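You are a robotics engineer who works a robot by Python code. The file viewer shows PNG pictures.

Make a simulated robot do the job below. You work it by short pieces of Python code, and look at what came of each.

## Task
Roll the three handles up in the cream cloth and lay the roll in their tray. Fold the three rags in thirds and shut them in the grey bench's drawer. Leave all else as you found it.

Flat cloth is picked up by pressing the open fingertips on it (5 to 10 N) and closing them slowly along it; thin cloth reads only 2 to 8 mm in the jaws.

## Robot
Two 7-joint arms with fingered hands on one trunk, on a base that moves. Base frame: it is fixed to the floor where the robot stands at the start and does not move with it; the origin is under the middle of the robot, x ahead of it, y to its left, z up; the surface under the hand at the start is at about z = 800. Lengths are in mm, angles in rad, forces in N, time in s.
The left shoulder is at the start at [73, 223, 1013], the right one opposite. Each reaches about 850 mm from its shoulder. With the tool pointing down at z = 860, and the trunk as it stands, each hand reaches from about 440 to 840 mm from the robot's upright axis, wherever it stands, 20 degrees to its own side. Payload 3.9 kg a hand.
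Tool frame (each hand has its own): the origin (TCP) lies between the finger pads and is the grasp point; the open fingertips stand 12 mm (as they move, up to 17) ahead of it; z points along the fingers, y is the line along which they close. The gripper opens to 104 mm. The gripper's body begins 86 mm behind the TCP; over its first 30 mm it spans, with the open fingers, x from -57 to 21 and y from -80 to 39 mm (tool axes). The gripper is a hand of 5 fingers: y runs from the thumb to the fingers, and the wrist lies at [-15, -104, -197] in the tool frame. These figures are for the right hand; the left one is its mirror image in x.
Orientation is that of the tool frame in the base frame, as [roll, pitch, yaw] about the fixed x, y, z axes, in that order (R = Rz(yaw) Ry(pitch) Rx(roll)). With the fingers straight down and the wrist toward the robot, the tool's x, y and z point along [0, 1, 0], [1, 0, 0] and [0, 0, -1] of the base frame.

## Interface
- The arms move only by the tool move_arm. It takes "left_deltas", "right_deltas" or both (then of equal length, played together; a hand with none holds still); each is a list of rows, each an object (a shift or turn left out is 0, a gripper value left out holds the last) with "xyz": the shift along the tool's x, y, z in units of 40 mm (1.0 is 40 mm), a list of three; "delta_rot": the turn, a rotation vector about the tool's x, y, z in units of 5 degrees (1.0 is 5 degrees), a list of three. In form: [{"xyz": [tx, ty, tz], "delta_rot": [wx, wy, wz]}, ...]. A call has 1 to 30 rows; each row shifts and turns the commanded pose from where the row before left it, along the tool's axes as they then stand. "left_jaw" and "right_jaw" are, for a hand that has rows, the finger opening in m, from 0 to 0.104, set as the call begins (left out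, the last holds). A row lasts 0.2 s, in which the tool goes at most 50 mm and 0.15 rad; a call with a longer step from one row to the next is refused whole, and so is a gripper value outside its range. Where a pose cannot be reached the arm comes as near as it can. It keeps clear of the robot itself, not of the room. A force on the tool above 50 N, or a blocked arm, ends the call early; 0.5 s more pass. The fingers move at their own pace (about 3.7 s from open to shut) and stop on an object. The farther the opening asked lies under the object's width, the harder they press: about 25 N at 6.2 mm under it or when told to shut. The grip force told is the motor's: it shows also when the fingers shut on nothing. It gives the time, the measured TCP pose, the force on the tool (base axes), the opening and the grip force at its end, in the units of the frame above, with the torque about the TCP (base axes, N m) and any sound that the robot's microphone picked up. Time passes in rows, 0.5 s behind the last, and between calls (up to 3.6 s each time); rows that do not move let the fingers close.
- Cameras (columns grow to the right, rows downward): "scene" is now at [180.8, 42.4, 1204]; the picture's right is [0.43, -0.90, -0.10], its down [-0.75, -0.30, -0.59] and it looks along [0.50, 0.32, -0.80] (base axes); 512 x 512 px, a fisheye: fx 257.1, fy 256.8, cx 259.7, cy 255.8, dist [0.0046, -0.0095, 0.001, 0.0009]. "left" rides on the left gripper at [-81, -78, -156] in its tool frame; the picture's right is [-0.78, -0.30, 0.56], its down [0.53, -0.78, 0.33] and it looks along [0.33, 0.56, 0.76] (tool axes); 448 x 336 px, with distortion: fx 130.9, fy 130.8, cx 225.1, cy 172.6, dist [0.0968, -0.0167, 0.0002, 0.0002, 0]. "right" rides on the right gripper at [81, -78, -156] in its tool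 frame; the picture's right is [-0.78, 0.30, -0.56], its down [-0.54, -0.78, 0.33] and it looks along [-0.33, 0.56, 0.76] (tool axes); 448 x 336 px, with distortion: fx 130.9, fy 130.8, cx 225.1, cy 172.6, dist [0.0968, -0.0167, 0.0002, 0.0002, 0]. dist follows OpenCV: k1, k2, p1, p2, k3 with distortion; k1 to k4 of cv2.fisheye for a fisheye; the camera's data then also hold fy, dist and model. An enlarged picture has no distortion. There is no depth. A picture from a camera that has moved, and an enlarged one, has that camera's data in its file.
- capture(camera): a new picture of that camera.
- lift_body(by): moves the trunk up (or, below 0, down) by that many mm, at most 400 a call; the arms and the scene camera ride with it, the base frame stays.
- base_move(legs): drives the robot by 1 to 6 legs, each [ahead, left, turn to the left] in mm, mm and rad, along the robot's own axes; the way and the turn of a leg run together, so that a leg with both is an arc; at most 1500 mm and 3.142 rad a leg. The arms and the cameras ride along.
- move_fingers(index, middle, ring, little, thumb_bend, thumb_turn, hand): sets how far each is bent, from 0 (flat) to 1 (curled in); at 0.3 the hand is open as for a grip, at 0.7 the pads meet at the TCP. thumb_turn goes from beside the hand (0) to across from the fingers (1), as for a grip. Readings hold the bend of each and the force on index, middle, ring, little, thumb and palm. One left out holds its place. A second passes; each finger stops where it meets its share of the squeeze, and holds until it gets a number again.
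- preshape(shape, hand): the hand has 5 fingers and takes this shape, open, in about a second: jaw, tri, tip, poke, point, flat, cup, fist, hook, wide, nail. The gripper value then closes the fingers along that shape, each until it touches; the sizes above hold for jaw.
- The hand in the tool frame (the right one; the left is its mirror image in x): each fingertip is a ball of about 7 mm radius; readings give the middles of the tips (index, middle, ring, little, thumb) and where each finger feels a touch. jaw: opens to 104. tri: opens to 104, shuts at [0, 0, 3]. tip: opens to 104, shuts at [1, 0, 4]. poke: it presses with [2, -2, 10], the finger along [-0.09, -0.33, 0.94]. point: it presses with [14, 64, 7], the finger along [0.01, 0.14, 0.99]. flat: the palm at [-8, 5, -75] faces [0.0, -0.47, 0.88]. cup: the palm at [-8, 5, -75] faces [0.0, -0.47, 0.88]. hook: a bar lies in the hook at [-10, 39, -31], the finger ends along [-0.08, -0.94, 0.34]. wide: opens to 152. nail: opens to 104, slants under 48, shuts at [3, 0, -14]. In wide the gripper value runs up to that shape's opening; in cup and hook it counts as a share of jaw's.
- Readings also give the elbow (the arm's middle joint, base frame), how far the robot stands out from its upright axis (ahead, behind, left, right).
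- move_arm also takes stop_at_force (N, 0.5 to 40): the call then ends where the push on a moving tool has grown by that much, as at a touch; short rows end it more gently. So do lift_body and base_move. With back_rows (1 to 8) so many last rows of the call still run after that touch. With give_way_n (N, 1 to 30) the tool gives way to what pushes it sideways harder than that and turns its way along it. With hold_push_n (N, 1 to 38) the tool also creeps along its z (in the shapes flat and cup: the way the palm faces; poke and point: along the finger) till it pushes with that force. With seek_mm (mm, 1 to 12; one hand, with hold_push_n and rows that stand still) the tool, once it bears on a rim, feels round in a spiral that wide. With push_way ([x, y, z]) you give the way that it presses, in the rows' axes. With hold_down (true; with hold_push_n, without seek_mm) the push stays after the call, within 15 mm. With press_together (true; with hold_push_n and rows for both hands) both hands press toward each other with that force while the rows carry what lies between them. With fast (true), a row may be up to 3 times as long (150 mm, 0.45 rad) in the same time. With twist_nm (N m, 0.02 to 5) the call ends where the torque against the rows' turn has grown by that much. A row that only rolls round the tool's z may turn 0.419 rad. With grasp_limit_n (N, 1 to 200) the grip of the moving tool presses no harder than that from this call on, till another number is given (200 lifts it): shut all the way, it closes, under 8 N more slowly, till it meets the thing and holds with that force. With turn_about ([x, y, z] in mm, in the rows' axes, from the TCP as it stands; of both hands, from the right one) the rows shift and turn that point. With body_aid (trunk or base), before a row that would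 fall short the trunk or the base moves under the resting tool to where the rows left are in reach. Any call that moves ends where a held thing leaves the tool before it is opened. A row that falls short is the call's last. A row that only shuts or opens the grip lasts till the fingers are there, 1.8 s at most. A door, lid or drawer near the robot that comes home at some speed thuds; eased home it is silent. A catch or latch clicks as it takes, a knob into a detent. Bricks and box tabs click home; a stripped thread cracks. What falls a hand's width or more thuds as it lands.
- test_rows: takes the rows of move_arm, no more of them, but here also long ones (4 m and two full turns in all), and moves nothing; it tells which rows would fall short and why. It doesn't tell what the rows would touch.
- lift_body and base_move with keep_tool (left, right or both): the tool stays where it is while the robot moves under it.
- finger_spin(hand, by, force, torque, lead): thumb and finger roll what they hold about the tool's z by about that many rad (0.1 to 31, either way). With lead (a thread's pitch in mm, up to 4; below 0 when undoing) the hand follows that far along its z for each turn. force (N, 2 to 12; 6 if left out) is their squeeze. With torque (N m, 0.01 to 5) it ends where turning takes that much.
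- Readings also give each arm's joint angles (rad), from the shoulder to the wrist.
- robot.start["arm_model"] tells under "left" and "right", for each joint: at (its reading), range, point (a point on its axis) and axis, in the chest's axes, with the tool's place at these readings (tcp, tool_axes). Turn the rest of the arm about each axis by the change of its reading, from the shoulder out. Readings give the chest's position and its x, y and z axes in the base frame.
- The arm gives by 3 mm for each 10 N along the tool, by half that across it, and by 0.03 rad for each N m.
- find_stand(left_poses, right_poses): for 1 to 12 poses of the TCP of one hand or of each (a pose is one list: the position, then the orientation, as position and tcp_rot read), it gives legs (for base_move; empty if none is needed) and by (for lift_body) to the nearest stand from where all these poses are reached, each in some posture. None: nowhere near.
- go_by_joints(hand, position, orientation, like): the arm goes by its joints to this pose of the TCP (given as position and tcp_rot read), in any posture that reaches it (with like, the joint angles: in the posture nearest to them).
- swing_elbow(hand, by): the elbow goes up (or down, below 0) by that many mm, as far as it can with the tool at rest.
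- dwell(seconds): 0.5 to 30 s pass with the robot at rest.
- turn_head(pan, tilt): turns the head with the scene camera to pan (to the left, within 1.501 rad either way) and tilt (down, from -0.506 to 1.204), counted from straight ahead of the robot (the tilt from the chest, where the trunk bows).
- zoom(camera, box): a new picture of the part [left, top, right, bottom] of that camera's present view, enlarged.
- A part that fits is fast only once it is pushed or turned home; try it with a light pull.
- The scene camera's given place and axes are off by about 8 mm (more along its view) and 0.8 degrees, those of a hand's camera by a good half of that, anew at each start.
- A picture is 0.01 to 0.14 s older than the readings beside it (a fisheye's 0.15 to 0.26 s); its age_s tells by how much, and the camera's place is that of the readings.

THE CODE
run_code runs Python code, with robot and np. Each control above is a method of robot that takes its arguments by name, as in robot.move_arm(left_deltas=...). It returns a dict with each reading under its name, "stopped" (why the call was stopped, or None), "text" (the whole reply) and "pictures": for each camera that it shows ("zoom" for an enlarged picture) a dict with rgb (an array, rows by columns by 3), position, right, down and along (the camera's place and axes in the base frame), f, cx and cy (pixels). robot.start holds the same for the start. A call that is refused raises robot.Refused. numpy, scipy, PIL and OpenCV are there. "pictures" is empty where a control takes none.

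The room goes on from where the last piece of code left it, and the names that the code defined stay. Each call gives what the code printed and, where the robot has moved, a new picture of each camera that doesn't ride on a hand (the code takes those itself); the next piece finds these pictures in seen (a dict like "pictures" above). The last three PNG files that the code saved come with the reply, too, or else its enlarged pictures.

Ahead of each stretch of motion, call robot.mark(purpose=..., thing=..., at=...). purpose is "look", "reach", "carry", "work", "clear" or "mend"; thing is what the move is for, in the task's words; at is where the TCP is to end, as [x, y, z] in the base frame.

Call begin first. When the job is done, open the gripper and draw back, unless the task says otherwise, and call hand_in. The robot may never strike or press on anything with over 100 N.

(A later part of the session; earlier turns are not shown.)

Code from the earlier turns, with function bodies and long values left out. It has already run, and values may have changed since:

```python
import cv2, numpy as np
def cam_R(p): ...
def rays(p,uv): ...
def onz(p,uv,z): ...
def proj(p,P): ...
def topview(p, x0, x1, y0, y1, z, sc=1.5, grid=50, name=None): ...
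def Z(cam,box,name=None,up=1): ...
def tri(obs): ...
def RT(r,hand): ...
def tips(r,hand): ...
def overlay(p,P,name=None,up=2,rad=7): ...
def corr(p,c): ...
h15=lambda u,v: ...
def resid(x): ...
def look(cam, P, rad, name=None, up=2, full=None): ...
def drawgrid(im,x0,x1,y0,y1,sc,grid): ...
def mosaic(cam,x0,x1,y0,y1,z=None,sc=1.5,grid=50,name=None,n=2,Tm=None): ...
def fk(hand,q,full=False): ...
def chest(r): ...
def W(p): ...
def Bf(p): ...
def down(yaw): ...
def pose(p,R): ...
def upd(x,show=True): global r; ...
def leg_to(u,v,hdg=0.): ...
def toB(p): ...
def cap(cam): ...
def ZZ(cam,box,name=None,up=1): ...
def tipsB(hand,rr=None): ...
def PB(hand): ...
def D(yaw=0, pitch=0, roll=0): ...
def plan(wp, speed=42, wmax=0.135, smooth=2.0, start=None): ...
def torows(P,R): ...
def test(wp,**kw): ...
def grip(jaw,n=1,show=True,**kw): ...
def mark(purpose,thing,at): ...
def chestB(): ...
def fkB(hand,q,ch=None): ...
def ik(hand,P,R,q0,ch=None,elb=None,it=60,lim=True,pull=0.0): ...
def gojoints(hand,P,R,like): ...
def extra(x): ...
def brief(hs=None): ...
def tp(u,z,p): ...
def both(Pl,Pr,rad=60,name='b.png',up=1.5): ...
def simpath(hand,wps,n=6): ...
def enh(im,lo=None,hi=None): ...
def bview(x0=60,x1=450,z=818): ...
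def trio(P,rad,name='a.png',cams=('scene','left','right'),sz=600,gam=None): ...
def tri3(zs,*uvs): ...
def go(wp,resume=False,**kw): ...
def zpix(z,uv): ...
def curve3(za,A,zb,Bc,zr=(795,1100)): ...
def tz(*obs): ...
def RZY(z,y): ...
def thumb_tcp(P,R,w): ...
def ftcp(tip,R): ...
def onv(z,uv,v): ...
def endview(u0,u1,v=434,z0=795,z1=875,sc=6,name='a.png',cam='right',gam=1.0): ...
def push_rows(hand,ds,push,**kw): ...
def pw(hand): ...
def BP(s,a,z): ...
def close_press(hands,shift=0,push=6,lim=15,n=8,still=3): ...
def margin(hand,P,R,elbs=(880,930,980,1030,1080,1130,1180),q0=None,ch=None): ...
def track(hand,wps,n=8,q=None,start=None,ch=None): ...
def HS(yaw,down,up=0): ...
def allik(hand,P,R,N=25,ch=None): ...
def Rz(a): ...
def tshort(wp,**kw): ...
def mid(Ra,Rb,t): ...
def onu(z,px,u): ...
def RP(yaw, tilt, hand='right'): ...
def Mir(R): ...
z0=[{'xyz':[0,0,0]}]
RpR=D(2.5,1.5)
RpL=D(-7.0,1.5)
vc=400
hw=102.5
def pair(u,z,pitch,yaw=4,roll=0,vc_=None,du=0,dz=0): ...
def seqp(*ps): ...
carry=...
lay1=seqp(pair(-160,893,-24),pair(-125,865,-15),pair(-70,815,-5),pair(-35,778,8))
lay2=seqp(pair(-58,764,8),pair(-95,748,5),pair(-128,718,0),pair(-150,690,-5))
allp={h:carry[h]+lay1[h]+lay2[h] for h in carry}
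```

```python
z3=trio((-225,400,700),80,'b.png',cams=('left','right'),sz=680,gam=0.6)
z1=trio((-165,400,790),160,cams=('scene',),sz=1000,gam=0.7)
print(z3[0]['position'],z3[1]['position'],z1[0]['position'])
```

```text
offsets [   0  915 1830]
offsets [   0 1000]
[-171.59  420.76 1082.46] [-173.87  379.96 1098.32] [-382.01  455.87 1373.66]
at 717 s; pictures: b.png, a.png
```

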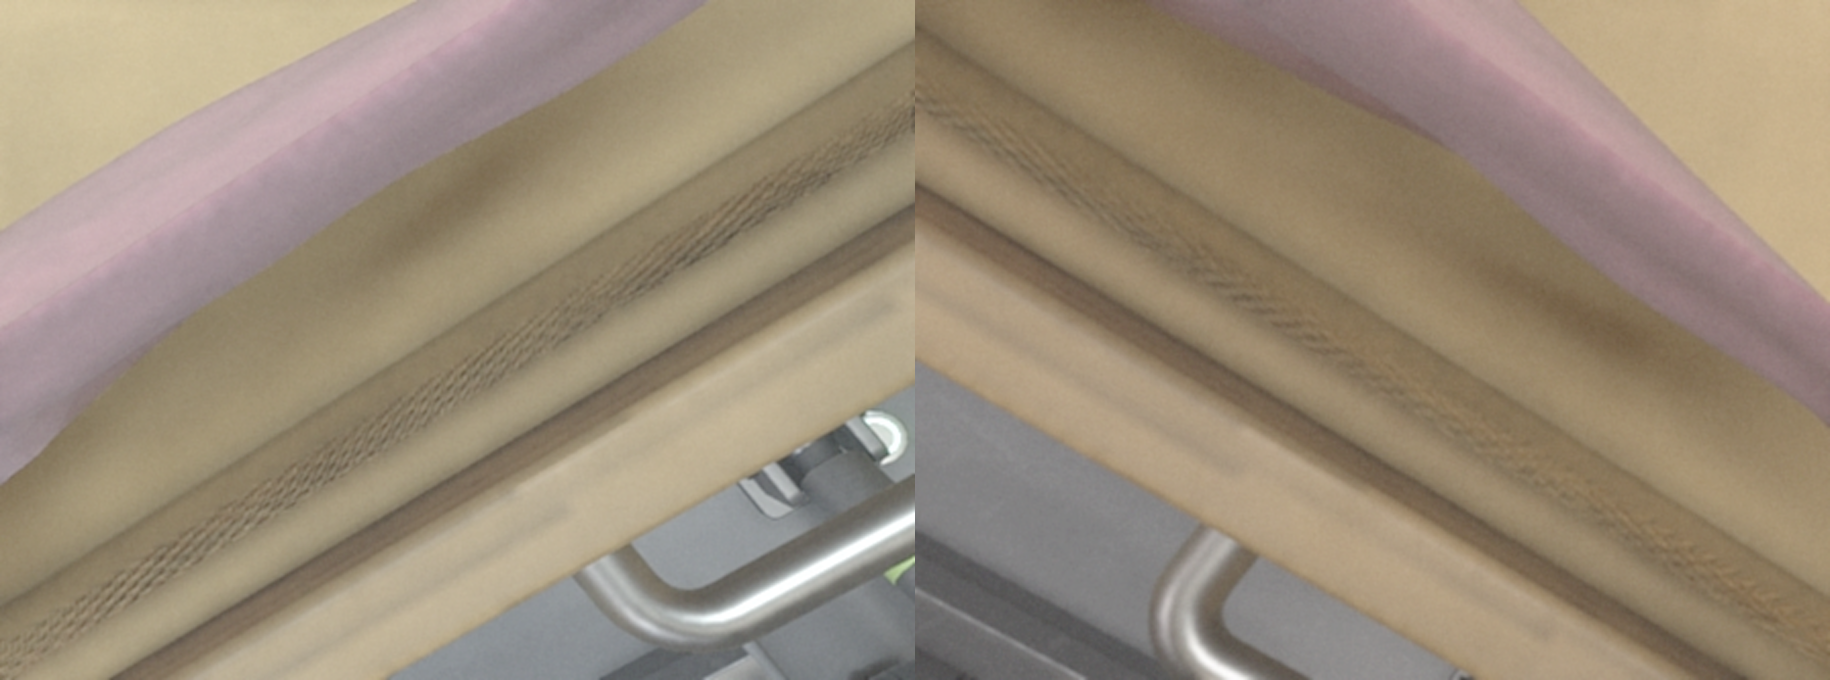

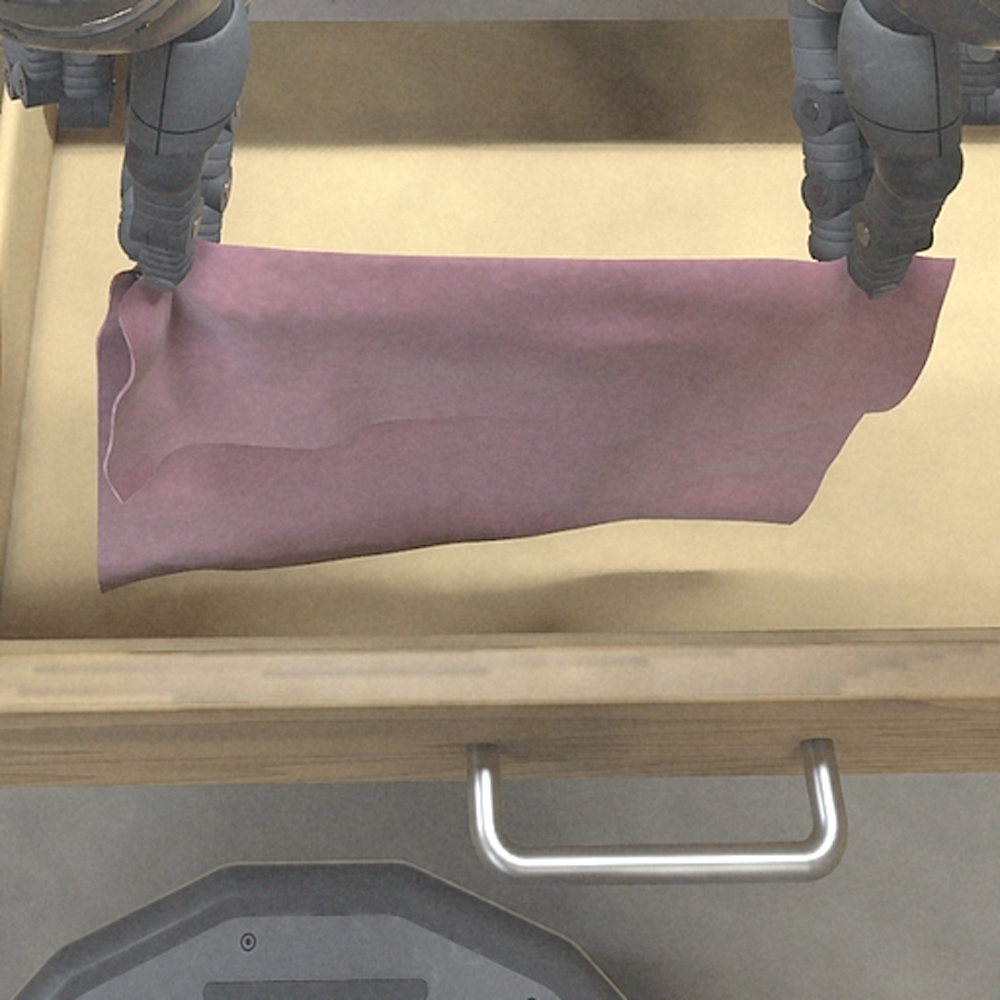

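```python
def line_uz(z,px):
    o=np.array(z['position'],float); d=rays(z,zpix(z,px))[0]; return o[[0,2]],d[[0,2]]
def cross2(a,b):
    t=np.linalg.solve(np.c_[a[1],-b[1]],b[0]-a[0]); return a[0]+a[1]*t[0]
top=cross2(line_uz(z1[0],(500,635)),line_uz(z3[0],(457,408))); print('wall top inner',top, cross2(line_uz(z1[0],(500,635)),line_uz(z3[1],(1372,405))))
print('panel top inner',cross2(line_uz(z1[0],(500,652)),line_uz(z3[0],(457,503))),'outer',cross2(line_uz(z1[0],(500,706)),line_uz(z3[0],(457,638))))
print('floor',onu(z3[0],[(457,327)],top[0]),onu(z3[1],[(1372,323)],top[0]))
# right wall: top inner edge and floor junction from the head camera
zs=look('scene',(-130,140,710),90,'b.png',up=2); zs['off']=0; zs['k']=2; print(zs['rgb'].shape)
for u_ in (-175,-165,-155): print(u_,onu(z1[0],[(103,592),(450,545),(793,523),(122,501),(400,422),(885,411)],u_).round().tolist())
```

```text
wall top inner [-232.01  745.37] [-232.91  749.12]
panel top inner [-241.52  763.6 ] outer [-258.46  768.33]
floor [[-232.01  394.44  666.35]] [[-232.01  407.64  673.19]]
(512, 512, 3)
-175 [[-175.0, 556.0, 584.0], [-175.0, 406.0, 649.0], [-175.0, 269.0, 675.0], [-175.0, 536.0, 707.0], [-175.0, 431.0, 790.0], [-175.0, 263.0, 798.0]]
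-165 [[-165.0, 561.0, 546.0], [-165.0, 404.0, 614.0], [-165.0, 260.0, 641.0], [-165.0, 540.0, 675.0], [-165.0, 430.0, 762.0], [-165.0, 254.0, 770.0]]
-155 [[-155.0, 566.0, 508.0], [-155.0, 401.0, 579.0], [-155.0, 251.0, 607.0], [-155.0, 544.0, 643.0], [-155.0, 429.0, 734.0], [-155.0, 245.0, 742.0]]
at 717 s; pictures: b.png
```

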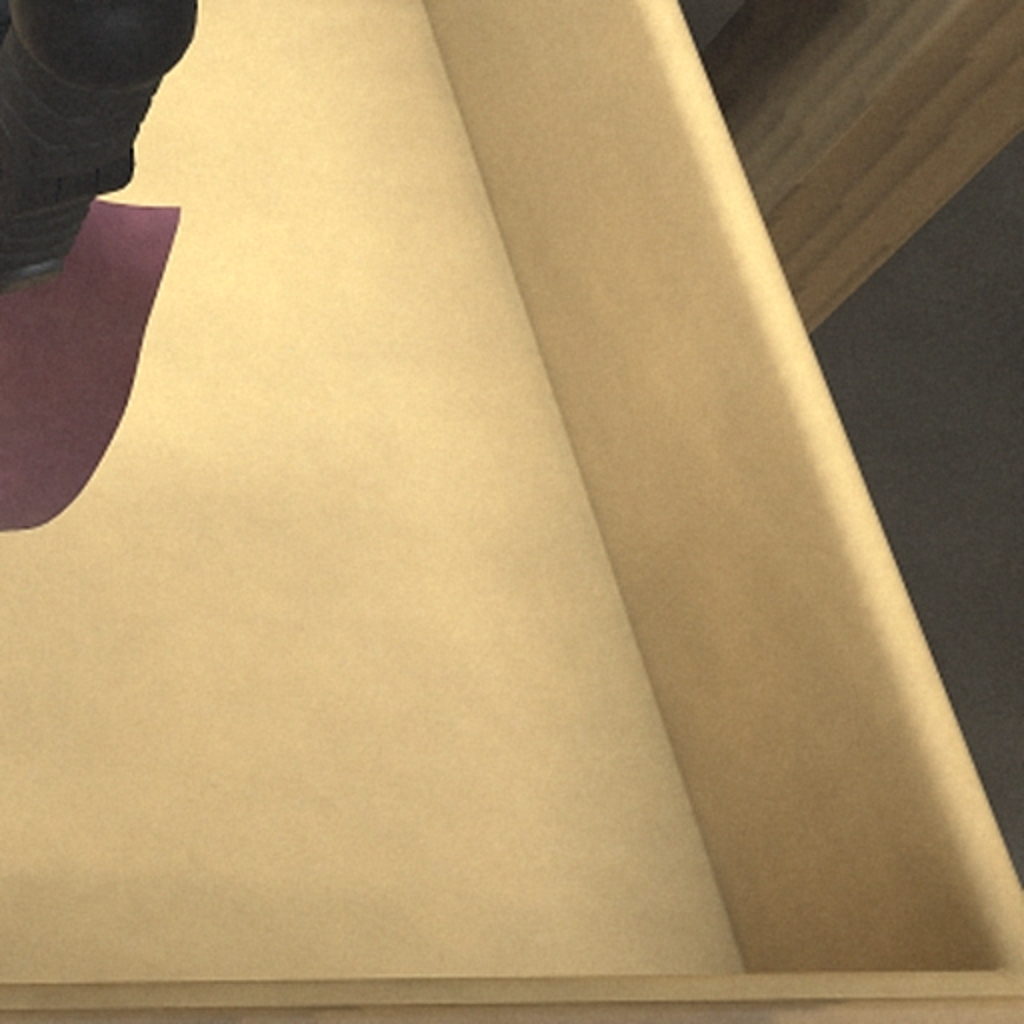

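```python
def onv(z,px,v):
    o=np.array(z['position'],float); d=rays(z,zpix(z,px)); return o+d*((v-o[1])/d[:,1])[:,None]
for zt in (742,747):
    tp=onz(zs,zpix(zs,[(800,450),(990,955)]),zt); print(tp.round(1), onv(zs,[(572,450),(745,970)],tp[0,1]).round(1))
print(onu(zs,[(745,970)],-205),onz(zs,zpix(zs,[(745,970)]),660))
print(onz(z1[0],zpix(z1[0],[(103,592),(450,545),(793,523)]),690).round())
```

```text
[[-141.6   98.9  742. ]
 [-226.9   98.5  742. ]] [[-109.    98.9  656.9]
 [-208.5   98.9  658. ]]
[[-143.5  101.7  747. ]
 [-228.1  101.3  747. ]] [[-111.2  101.7  662.6]
 [-209.9  101.7  663.7]]
[[-205.     91.61  643.4 ]] [[-209.02   99.89  660.  ]]
[[-203.  543.  690.]
 [-187.  409.  690.]
 [-180.  273.  690.]]
at 717 s; pictures: none, as the robot has not moved
```

```python
lay1=seqp(pair(-148,888,-15),pair(-113,860,-8),pair(-55,812,2),pair(-33,774,8))
mark('work','pink rag',(-33,vc-hw,774))
x=go(lay1,speed=[12,14,16,12],wmax=0.08,smooth=3,still=1)
_=mosaic('scene',-260,60,200,620,z=662,sc=2.3,name='a.png')
z2=trio((-80,400,690),150,'b.png',cams=('left','right'),sz=680,gam=0.8)
```

```text
t 720.8 stopped None base [-488.05  458.65] 0.0
  left [-34.05 502.36 775.5 ] y [0.99, -0.07, 0.15] z [0.15, -0.01, -0.99] F [-4.69  0.4   4.5 ] w 0.0 g 17.9 ff [0.1, 5.8, 0.0, 0.0, 0.0, 0.1] elb [-198.  814. 1047.] q [1.17, 0.46, -1.81, 1.86, 0.23, -1.29, 1.68]
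  right [-33.77 296.94 774.4 ] y [0.99, 0.07, 0.14] z [0.14, 0.0, -0.99] F [ 0.44  0.25 -0.6 ] w 0.0 g 17.8 ff [0.0, 0.0, 0.1, 0.1, 0.0, 0.0] elb [-288.    8. 1028.] q [0.89, 0.84, -1.48, 1.98, 0.16, -1.11, 1.39]
   + left_touch [None, [11.5, 33.8, -19.0], None, None, None]
offsets [   0  915 1830]
at 721 s; pictures: scene, a.png, b.png
```

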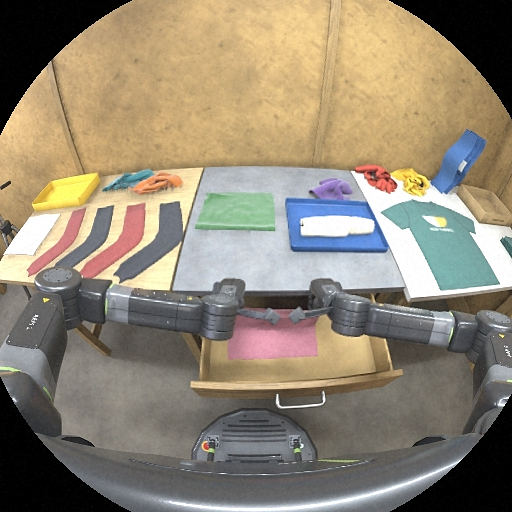

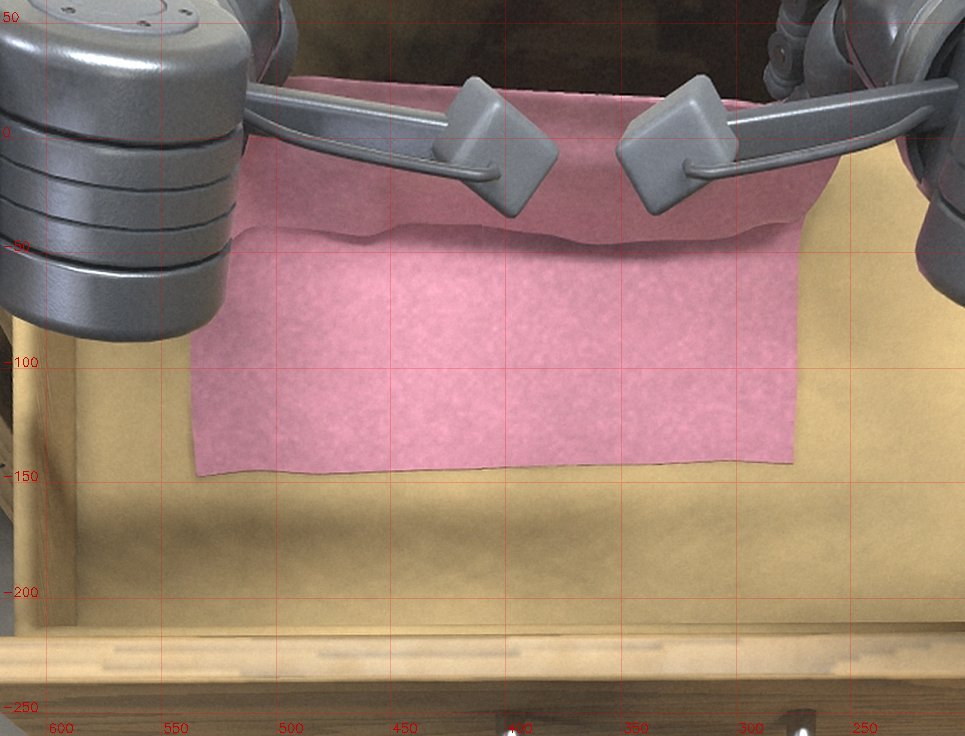

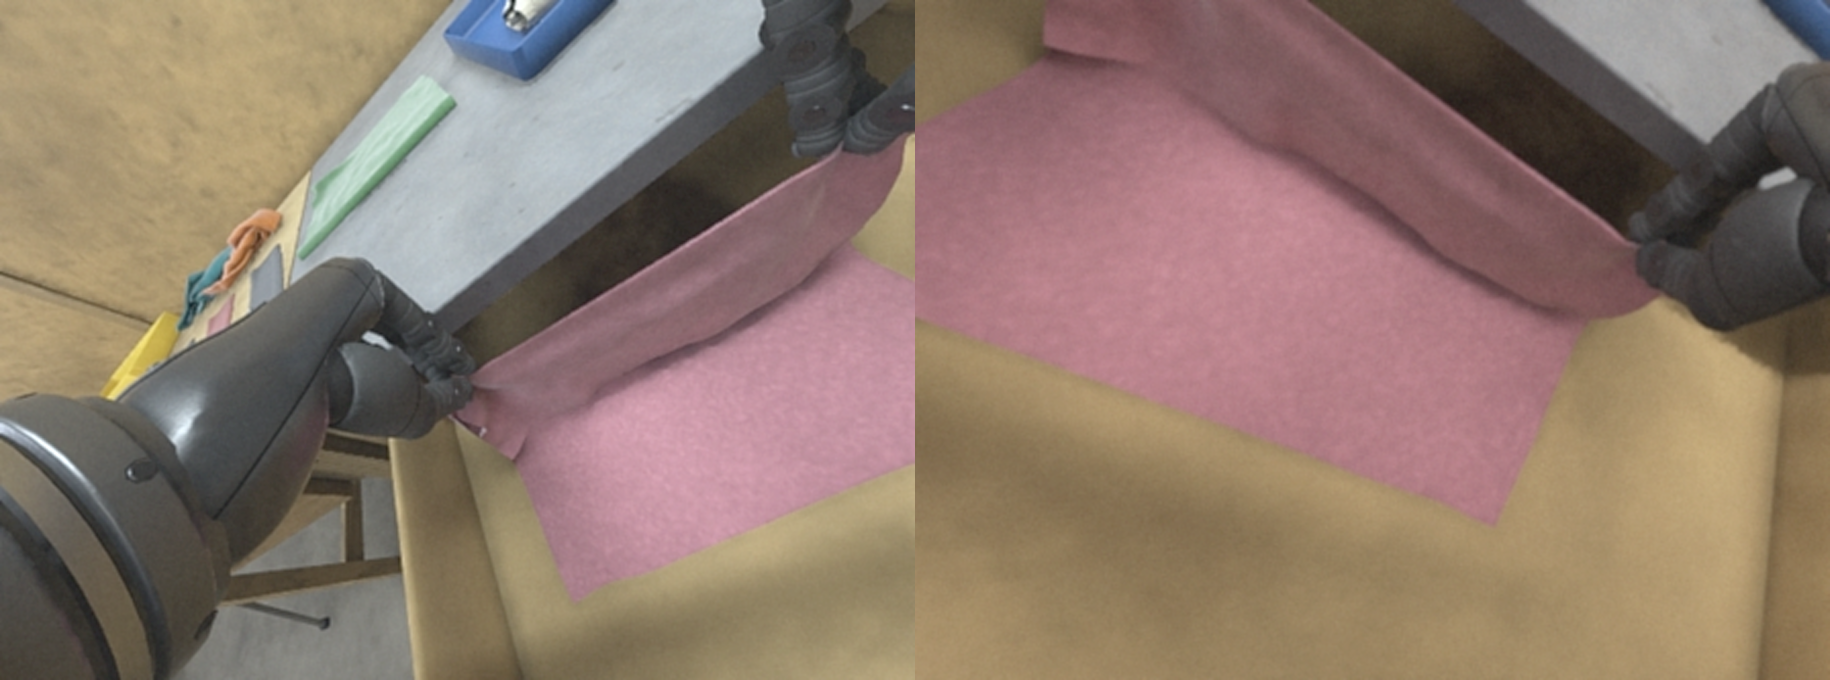

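```python
print(tri3(z2,(578,601),(1497,525)) if False else '', onz(z2[0],zpix(z2[0],[(578,601)]),662), onz(z2[1],zpix(z2[1],[(1497,525)]),662))
lay2=seqp(pair(-47,768,8),pair(-60,757,8,du=-1),pair(-95,740,7,du=-2),pair(-115,715,5,du=-2.5),pair(-131,692,3,du=-2.5))
mark('work','pink rag',(-138,vc-hw,678))
x=go(lay2,speed=[8,8,12,12,10],wmax=0.08,smooth=2,still=1)
_=mosaic('scene',-260,60,200,620,z=666,sc=2.3,name='a.png')
z2=trio((-90,400,675),150,'b.png',cams=('left','right'),sz=680,gam=0.8)
```

```text
[[-147.3   531.96  662.  ]] [[-139.14  273.76  662.  ]]
t 724.8 stopped None base [-487.95  458.64] 0.0
  left [-133.55  502.46  691.1 ] y [1.0, -0.07, 0.05] z [0.05, -0.01, -1.0] F [ 0.17 -0.22  0.5 ] w 0.0 g 17.7 ff [0.1, 0.0, 0.1, 0.0, 0.0, 0.0] elb [-229.  809.  993.] q [0.97, 0.44, -1.92, 1.89, 0.07, -1.35, 1.82]
  right [-128.53  297.04  691.4 ] y [1.0, 0.07, 0.05] z [0.05, 0.01, -1.0] F [ 0.16  0.48 -0.5 ] w 0.0 g 18.2 ff [0.0, 0.0, 0.0, 0.0, 0.1, 0.1] elb [-328.    5.  994.] q [0.68, 0.85, -1.55, 2.0, -0.04, -1.11, 1.53]
offsets [   0  915 1830]
at 725 s; pictures: scene, a.png, b.png
```

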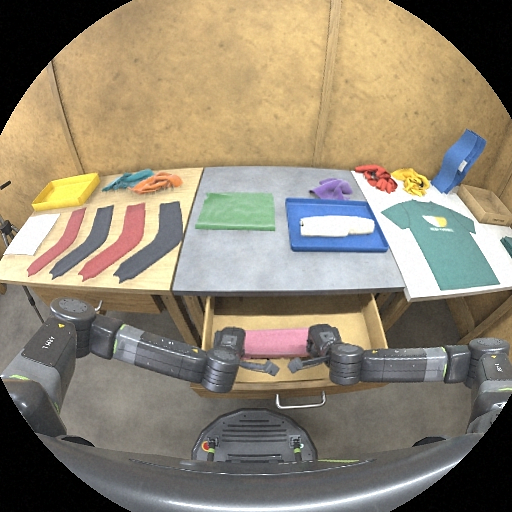

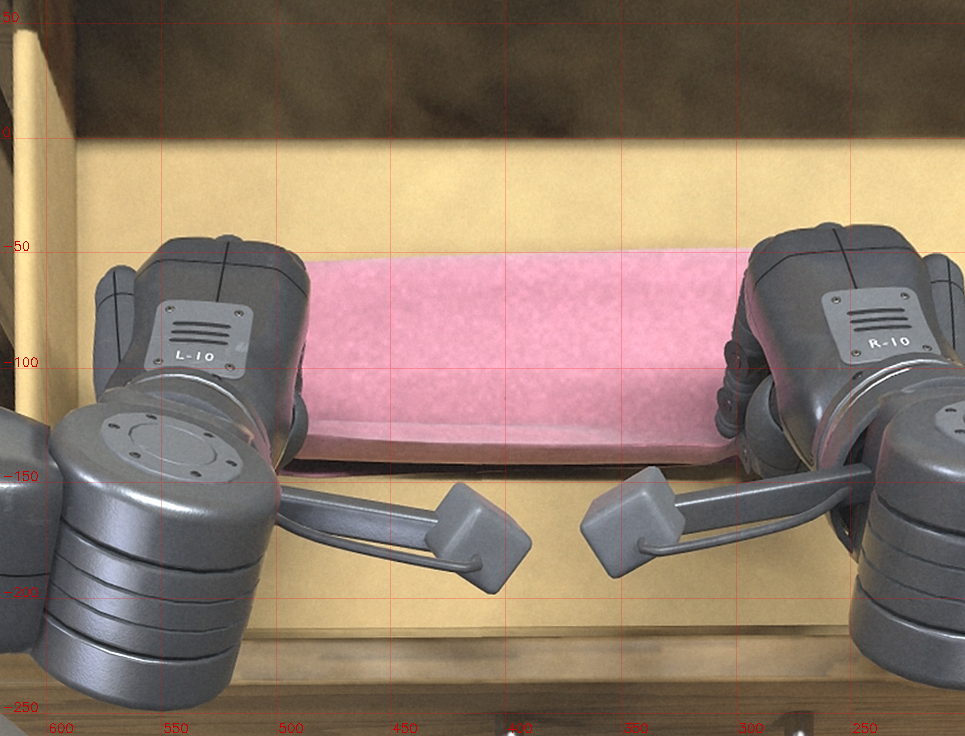

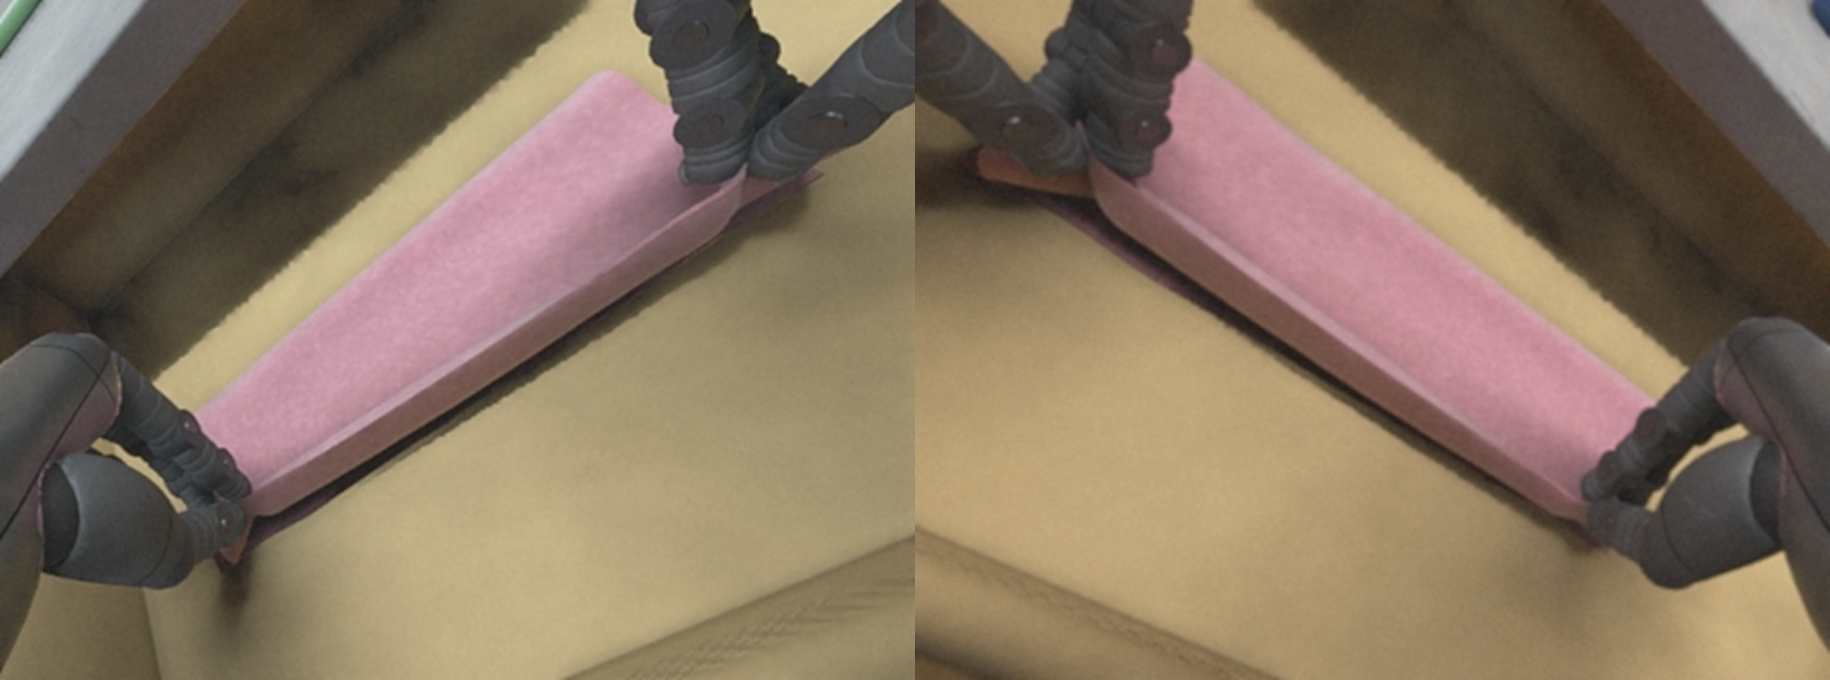

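```python
x=go(seqp(pair(-141,683,-2,du=-2.5),pair(-149,677,-5,du=-2.5)),speed=6,wmax=0.05,smooth=2,stop_at_force=5,show=True)
mark('clear','pink rag',(-120,vc-hw-10,790))
x=grip({'left':20,'right':20},3,show=False)
up=seqp(pair(-153,690,-6,du=-2.5),pair(-140,735,-6),pair(-110,800,-8))
x=go(up,speed=[8,16,22],smooth=2,resume=True)
_=mosaic('scene',-260,60,200,620,z=668,sc=2.3,name='a.png')
z2=trio((-100,400,670),150,'b.png',cams=('left','right'),sz=680,gam=0.8)
```

```text
t 726.5 stopped None base [-487.95  458.64] 0.0
  left [-150.85  502.06  677.5 ] y [0.99, -0.07, -0.09] z [-0.09, 0.0, -1.0] F [0.  0.  0.7] w 0.0 g 18.2 ff [0.0, 0.1, 0.0, 0.0, 0.0, 0.0] elb [-229.  807.  992.] q [0.96, 0.44, -1.89, 1.86, 0.22, -1.3, 1.75]
  right [-146.48  297.83  677.  ] y [0.99, 0.07, -0.08] z [-0.08, -0.01, -1.0] F [ 0.34  0.26 -0.2 ] w 0.0 g 17.9 ff [0.1, 0.0, 0.0, 0.0, 0.0, 0.0] elb [-319.   10.  996.] q [0.72, 0.83, -1.58, 1.98, 0.12, -1.11, 1.47]
t 730.5 stopped None base [-487.95  458.64] 0.0
  left [-110.07  503.17  799.7 ] y [0.99, -0.07, -0.14] z [-0.14, 0.01, -0.99] F [-0.1   0.01  0.2 ] w 19.2 g 0.0 ff [0.0, 0.0, 0.0, 0.1, 0.1, 0.0] elb [-196.  823. 1061.] q [1.21, 0.49, -1.73, 2.03, 0.59, -1.43, 1.6]
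  right [-109.36  297.19  800.2 ] y [0.99, 0.07, -0.14] z [-0.14, -0.01, -0.99] F [-0.06 -0.5  -0.6 ] w 20.8 g 0.1 ff [0.1, 0.1, 0.0, 0.0, 0.0, 0.0] elb [-288.   -4. 1050.] q [0.97, 0.89, -1.45, 2.17, 0.55, -1.32, 1.29]
offsets [   0  915 1830]
at 730 s; pictures: scene, a.png, b.png
```

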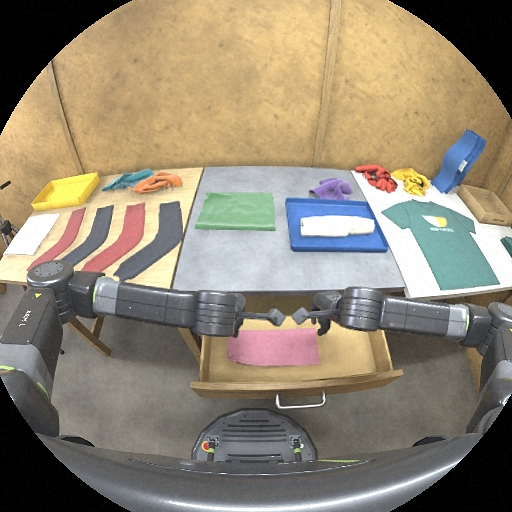

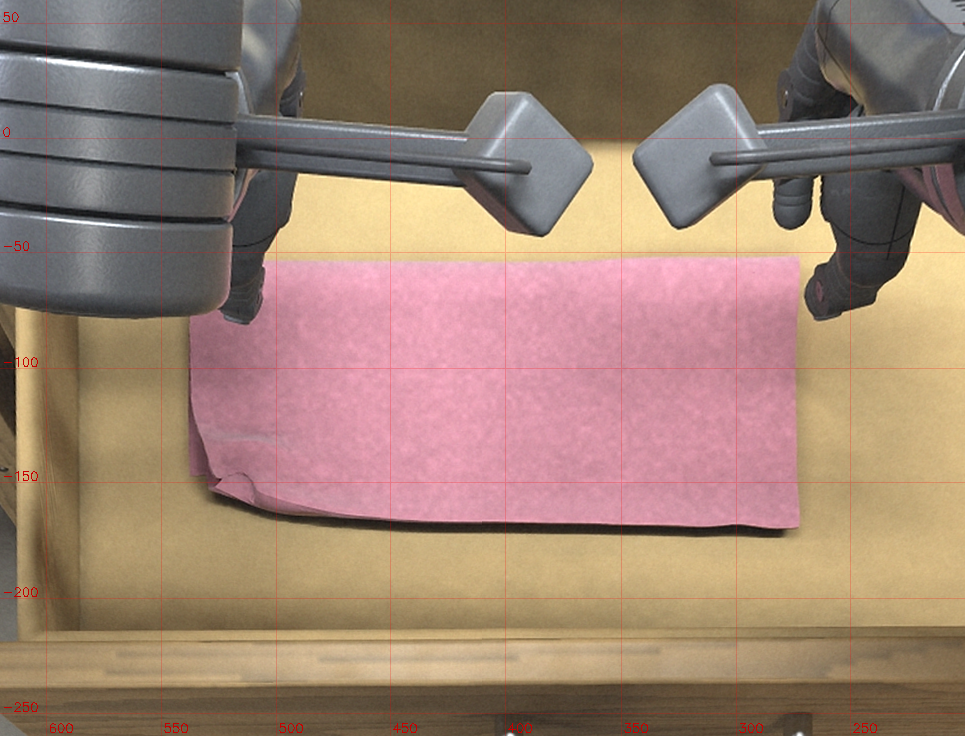

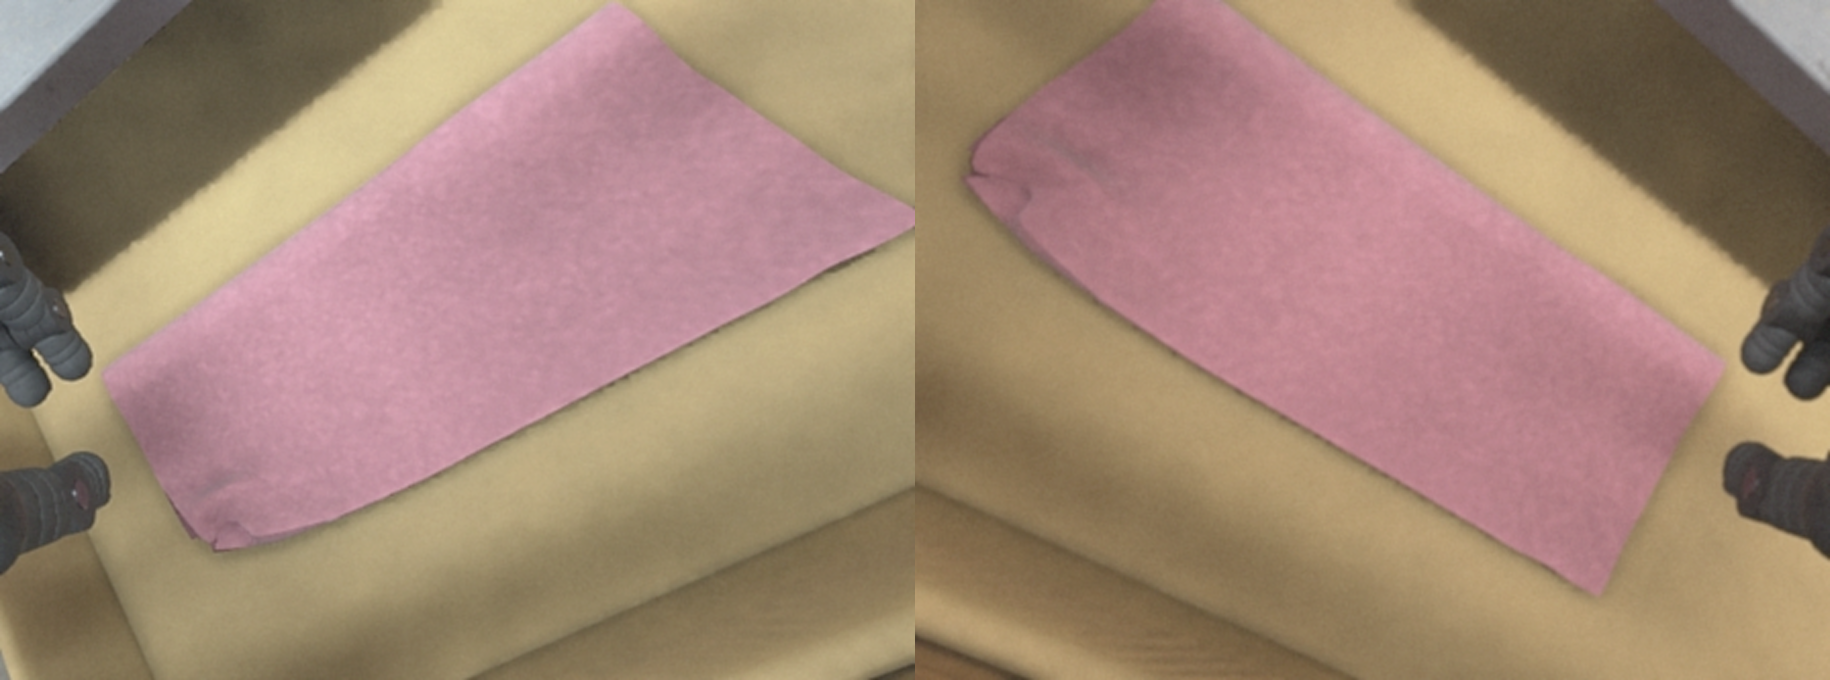

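```python
mark('reach','green rag',(352,418,830))
wp=seqp(pair(-85,860,-8),pair(20,885,0,vc_=425),pair(212,865,1,vc_=472))
if tshort(wp,speed=35):
    x=go(wp,jaw=45,speed=[25,38,38],smooth=3,show=False)
    upd(robot.base_move(legs=[leg_to(-348,508,0)]),False); brief()
_=mosaic('scene',200,480,350,700,z=804,sc=2.6,name='a.png')
z2=trio((340,522,805),160,'b.png',cams=('left','right'),sz=700,gam=1.0)
```

```text
13 every row is in reach
t 736.7 stopped None base [-345.12  510.03] 0.005
  left [353.5  625.19 864.1 ] y [1.0, -0.07, 0.01] z [0.01, -0.0, -1.0] F [0.15 0.38 0.4 ] w 41.9 g 0.0 ff [0.0, 0.0, 0.0, 0.0, 0.0, 0.0] elb [ -14.  799. 1109.] q [1.38, 0.26, -1.52, 0.85, 1.0, -0.88, 0.7]
  right [353.12 420.16 864.5 ] y [1.0, 0.07, 0.02] z [0.02, 0.0, -1.0] F [ 0.16 -0.32 -0.3 ] w 44.8 g 0.1 ff [0.0, 0.1, 0.0, 0.1, 0.0, 0.0] elb [ -15.  242. 1086.] q [1.3, 0.2, -1.3, 0.84, 0.82, -0.96, 0.68]
offsets [   0  942 1884]
at 737 s; pictures: scene, a.png, b.png
```

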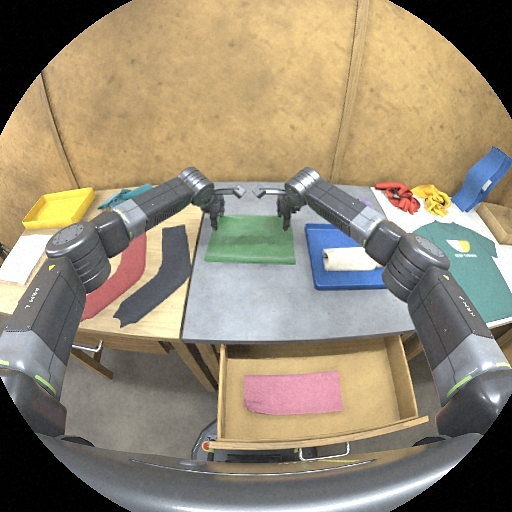

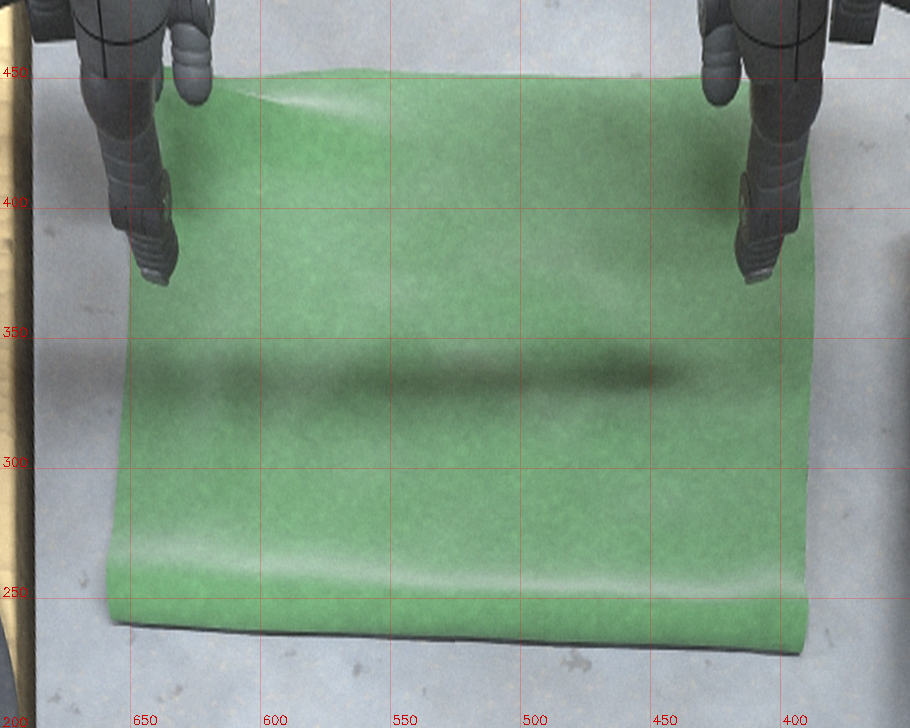

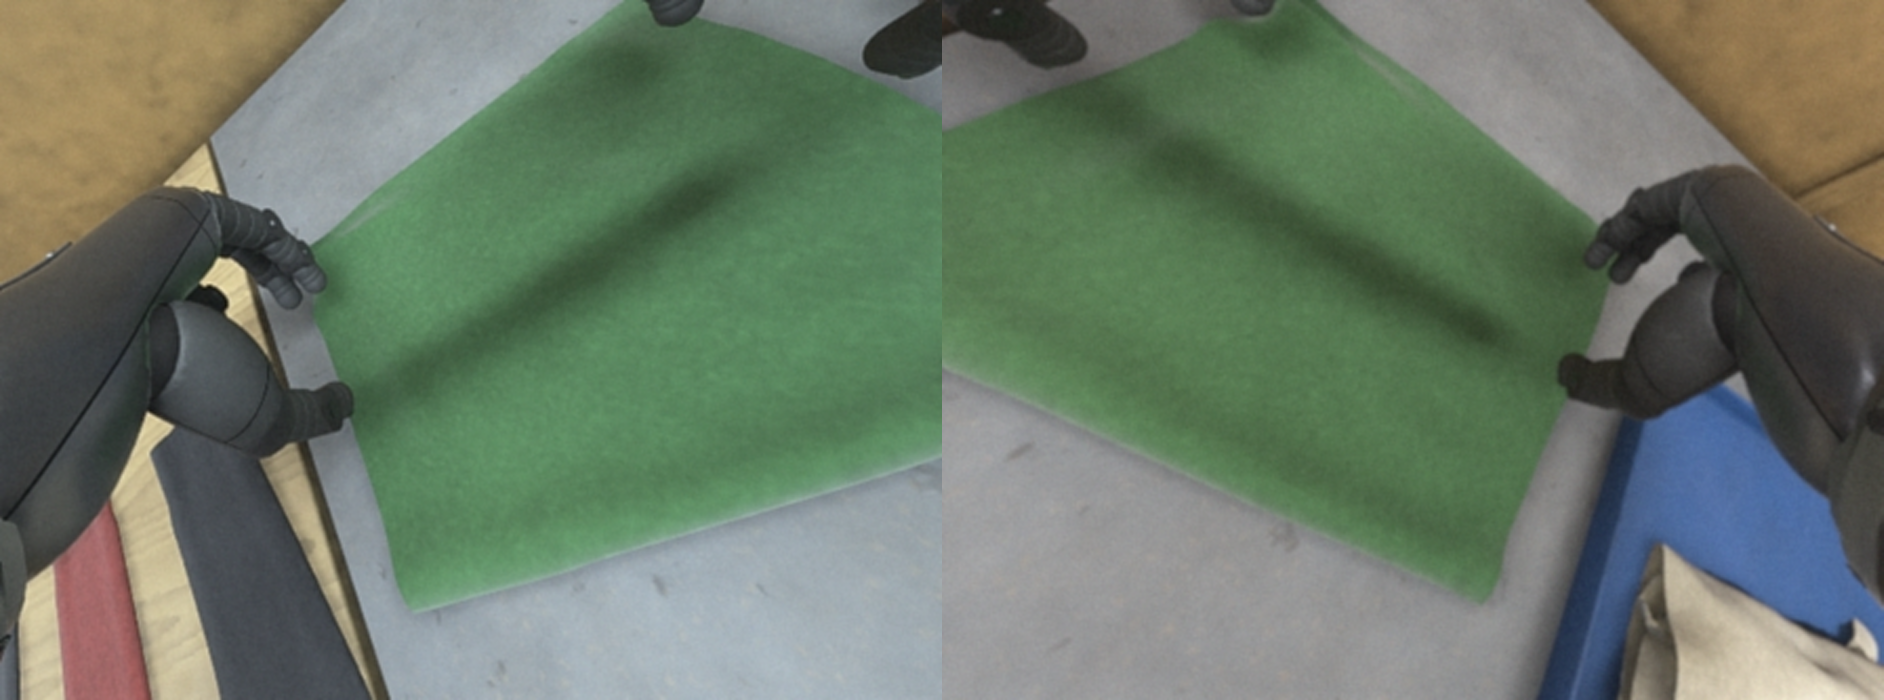

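```python
RpR=D(4,1.2); RpL=D(-6,1.2); aL=np.array([358.5,619,815.]); aR=np.array([353.5,418,815.])
mark('work','green rag',aR)
x=go({'right':[(aR+[0,0,14],RpR),(aR,RpR)],'left':[(aL+[0,0,14],RpL),(aL,RpL)]},jaw=45,speed=[14,6],smooth=2,show=False)
x=robot.move_arm(left_deltas=z0*4,right_deltas=z0*4,hold_push_n=7); upd(x,False); brief(); print(tipsB('left')[[0,1,4]],tipsB('right')[[0,1,4]])
close_press(['left','right'],push=7,lim=18,n=6,still=2)
z1=trio((345,520,812),150,cams=('scene',),sz=900,gam=1.0)
z2=trio((356,616,815),50,'b.png',cams=('left','right'),sz=600,gam=0.8)
z3=trio((353,420,815),50,'c.png',cams=('left','right'),sz=600,gam=0.8)
```

```text
t 739.9 stopped None base [-345.12  510.03] 0.005
  left [359.11 619.43 812.7 ] y [0.99, -0.1, 0.02] z [0.02, -0.0, -1.0] F [-0.78  0.2   6.  ] w 46.1 g 0.1 ff [0.0, 0.0, 0.0, 0.1, 0.1, 0.0] elb [ -16.  767. 1081.] q [1.3, 0.16, -1.5, 0.64, 1.01, -0.74, 0.58]
  right [354.25 418.71 813.4 ] y [1.0, 0.08, 0.02] z [0.02, 0.0, -1.0] F [ 0.32 -0.65  8.4 ] w 44.8 g 0.1 ff [0.0, 0.1, 0.1, 0.1, 0.0, 0.0] elb [ -20.  262. 1064.] q [1.23, 0.14, -1.3, 0.69, 0.8, -0.83, 0.62]
[[387.46 607.64 809.02]
 [388.24 625.65 809.67]
 [328.12 622.62 809.96]] [[382.83 428.82 810.09]
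 [385.44 411.77 809.98]
 [324.56 415.54 810.01]]
t 744.2 stopped None base [-345.22  510.04] 0.005
  left [359.23 618.81 812.7 ] y [0.99, -0.1, 0.03] z [0.03, -0.0, -1.0] F [-0.85  0.41  8.1 ] w 0.0 g 17.9 ff [0.1, 0.0, 0.1, 0.0, 0.0, 0.0] elb [ -16.  767. 1081.] q [1.3, 0.16, -1.5, 0.64, 1.0, -0.74, 0.59]
  right [354.15 418.72 813.4 ] y [1.0, 0.07, 0.02] z [0.02, 0.0, -1.0] F [-1.14 -0.26  5.9 ] w 0.0 g 18.4 ff [0.0, 0.1, 0.0, 0.0, 0.1, 0.0] elb [ -21.  261. 1063.] q [1.23, 0.15, -1.3, 0.69, 0.79, -0.83, 0.63]
left [[356.3, 610.4, 811.1], [358.8, 628.2, 809.6], [354.9, 619.2, 809.1]]
right [[352.9, 429.0, 810.3], [354.5, 410.6, 809.0], [350.0, 417.8, 809.6]]
offsets [  0 900]
offsets [   0  807 1614]
offsets [   0  807 1614]
at 744 s; pictures: scene, a.png, b.png, c.png
```

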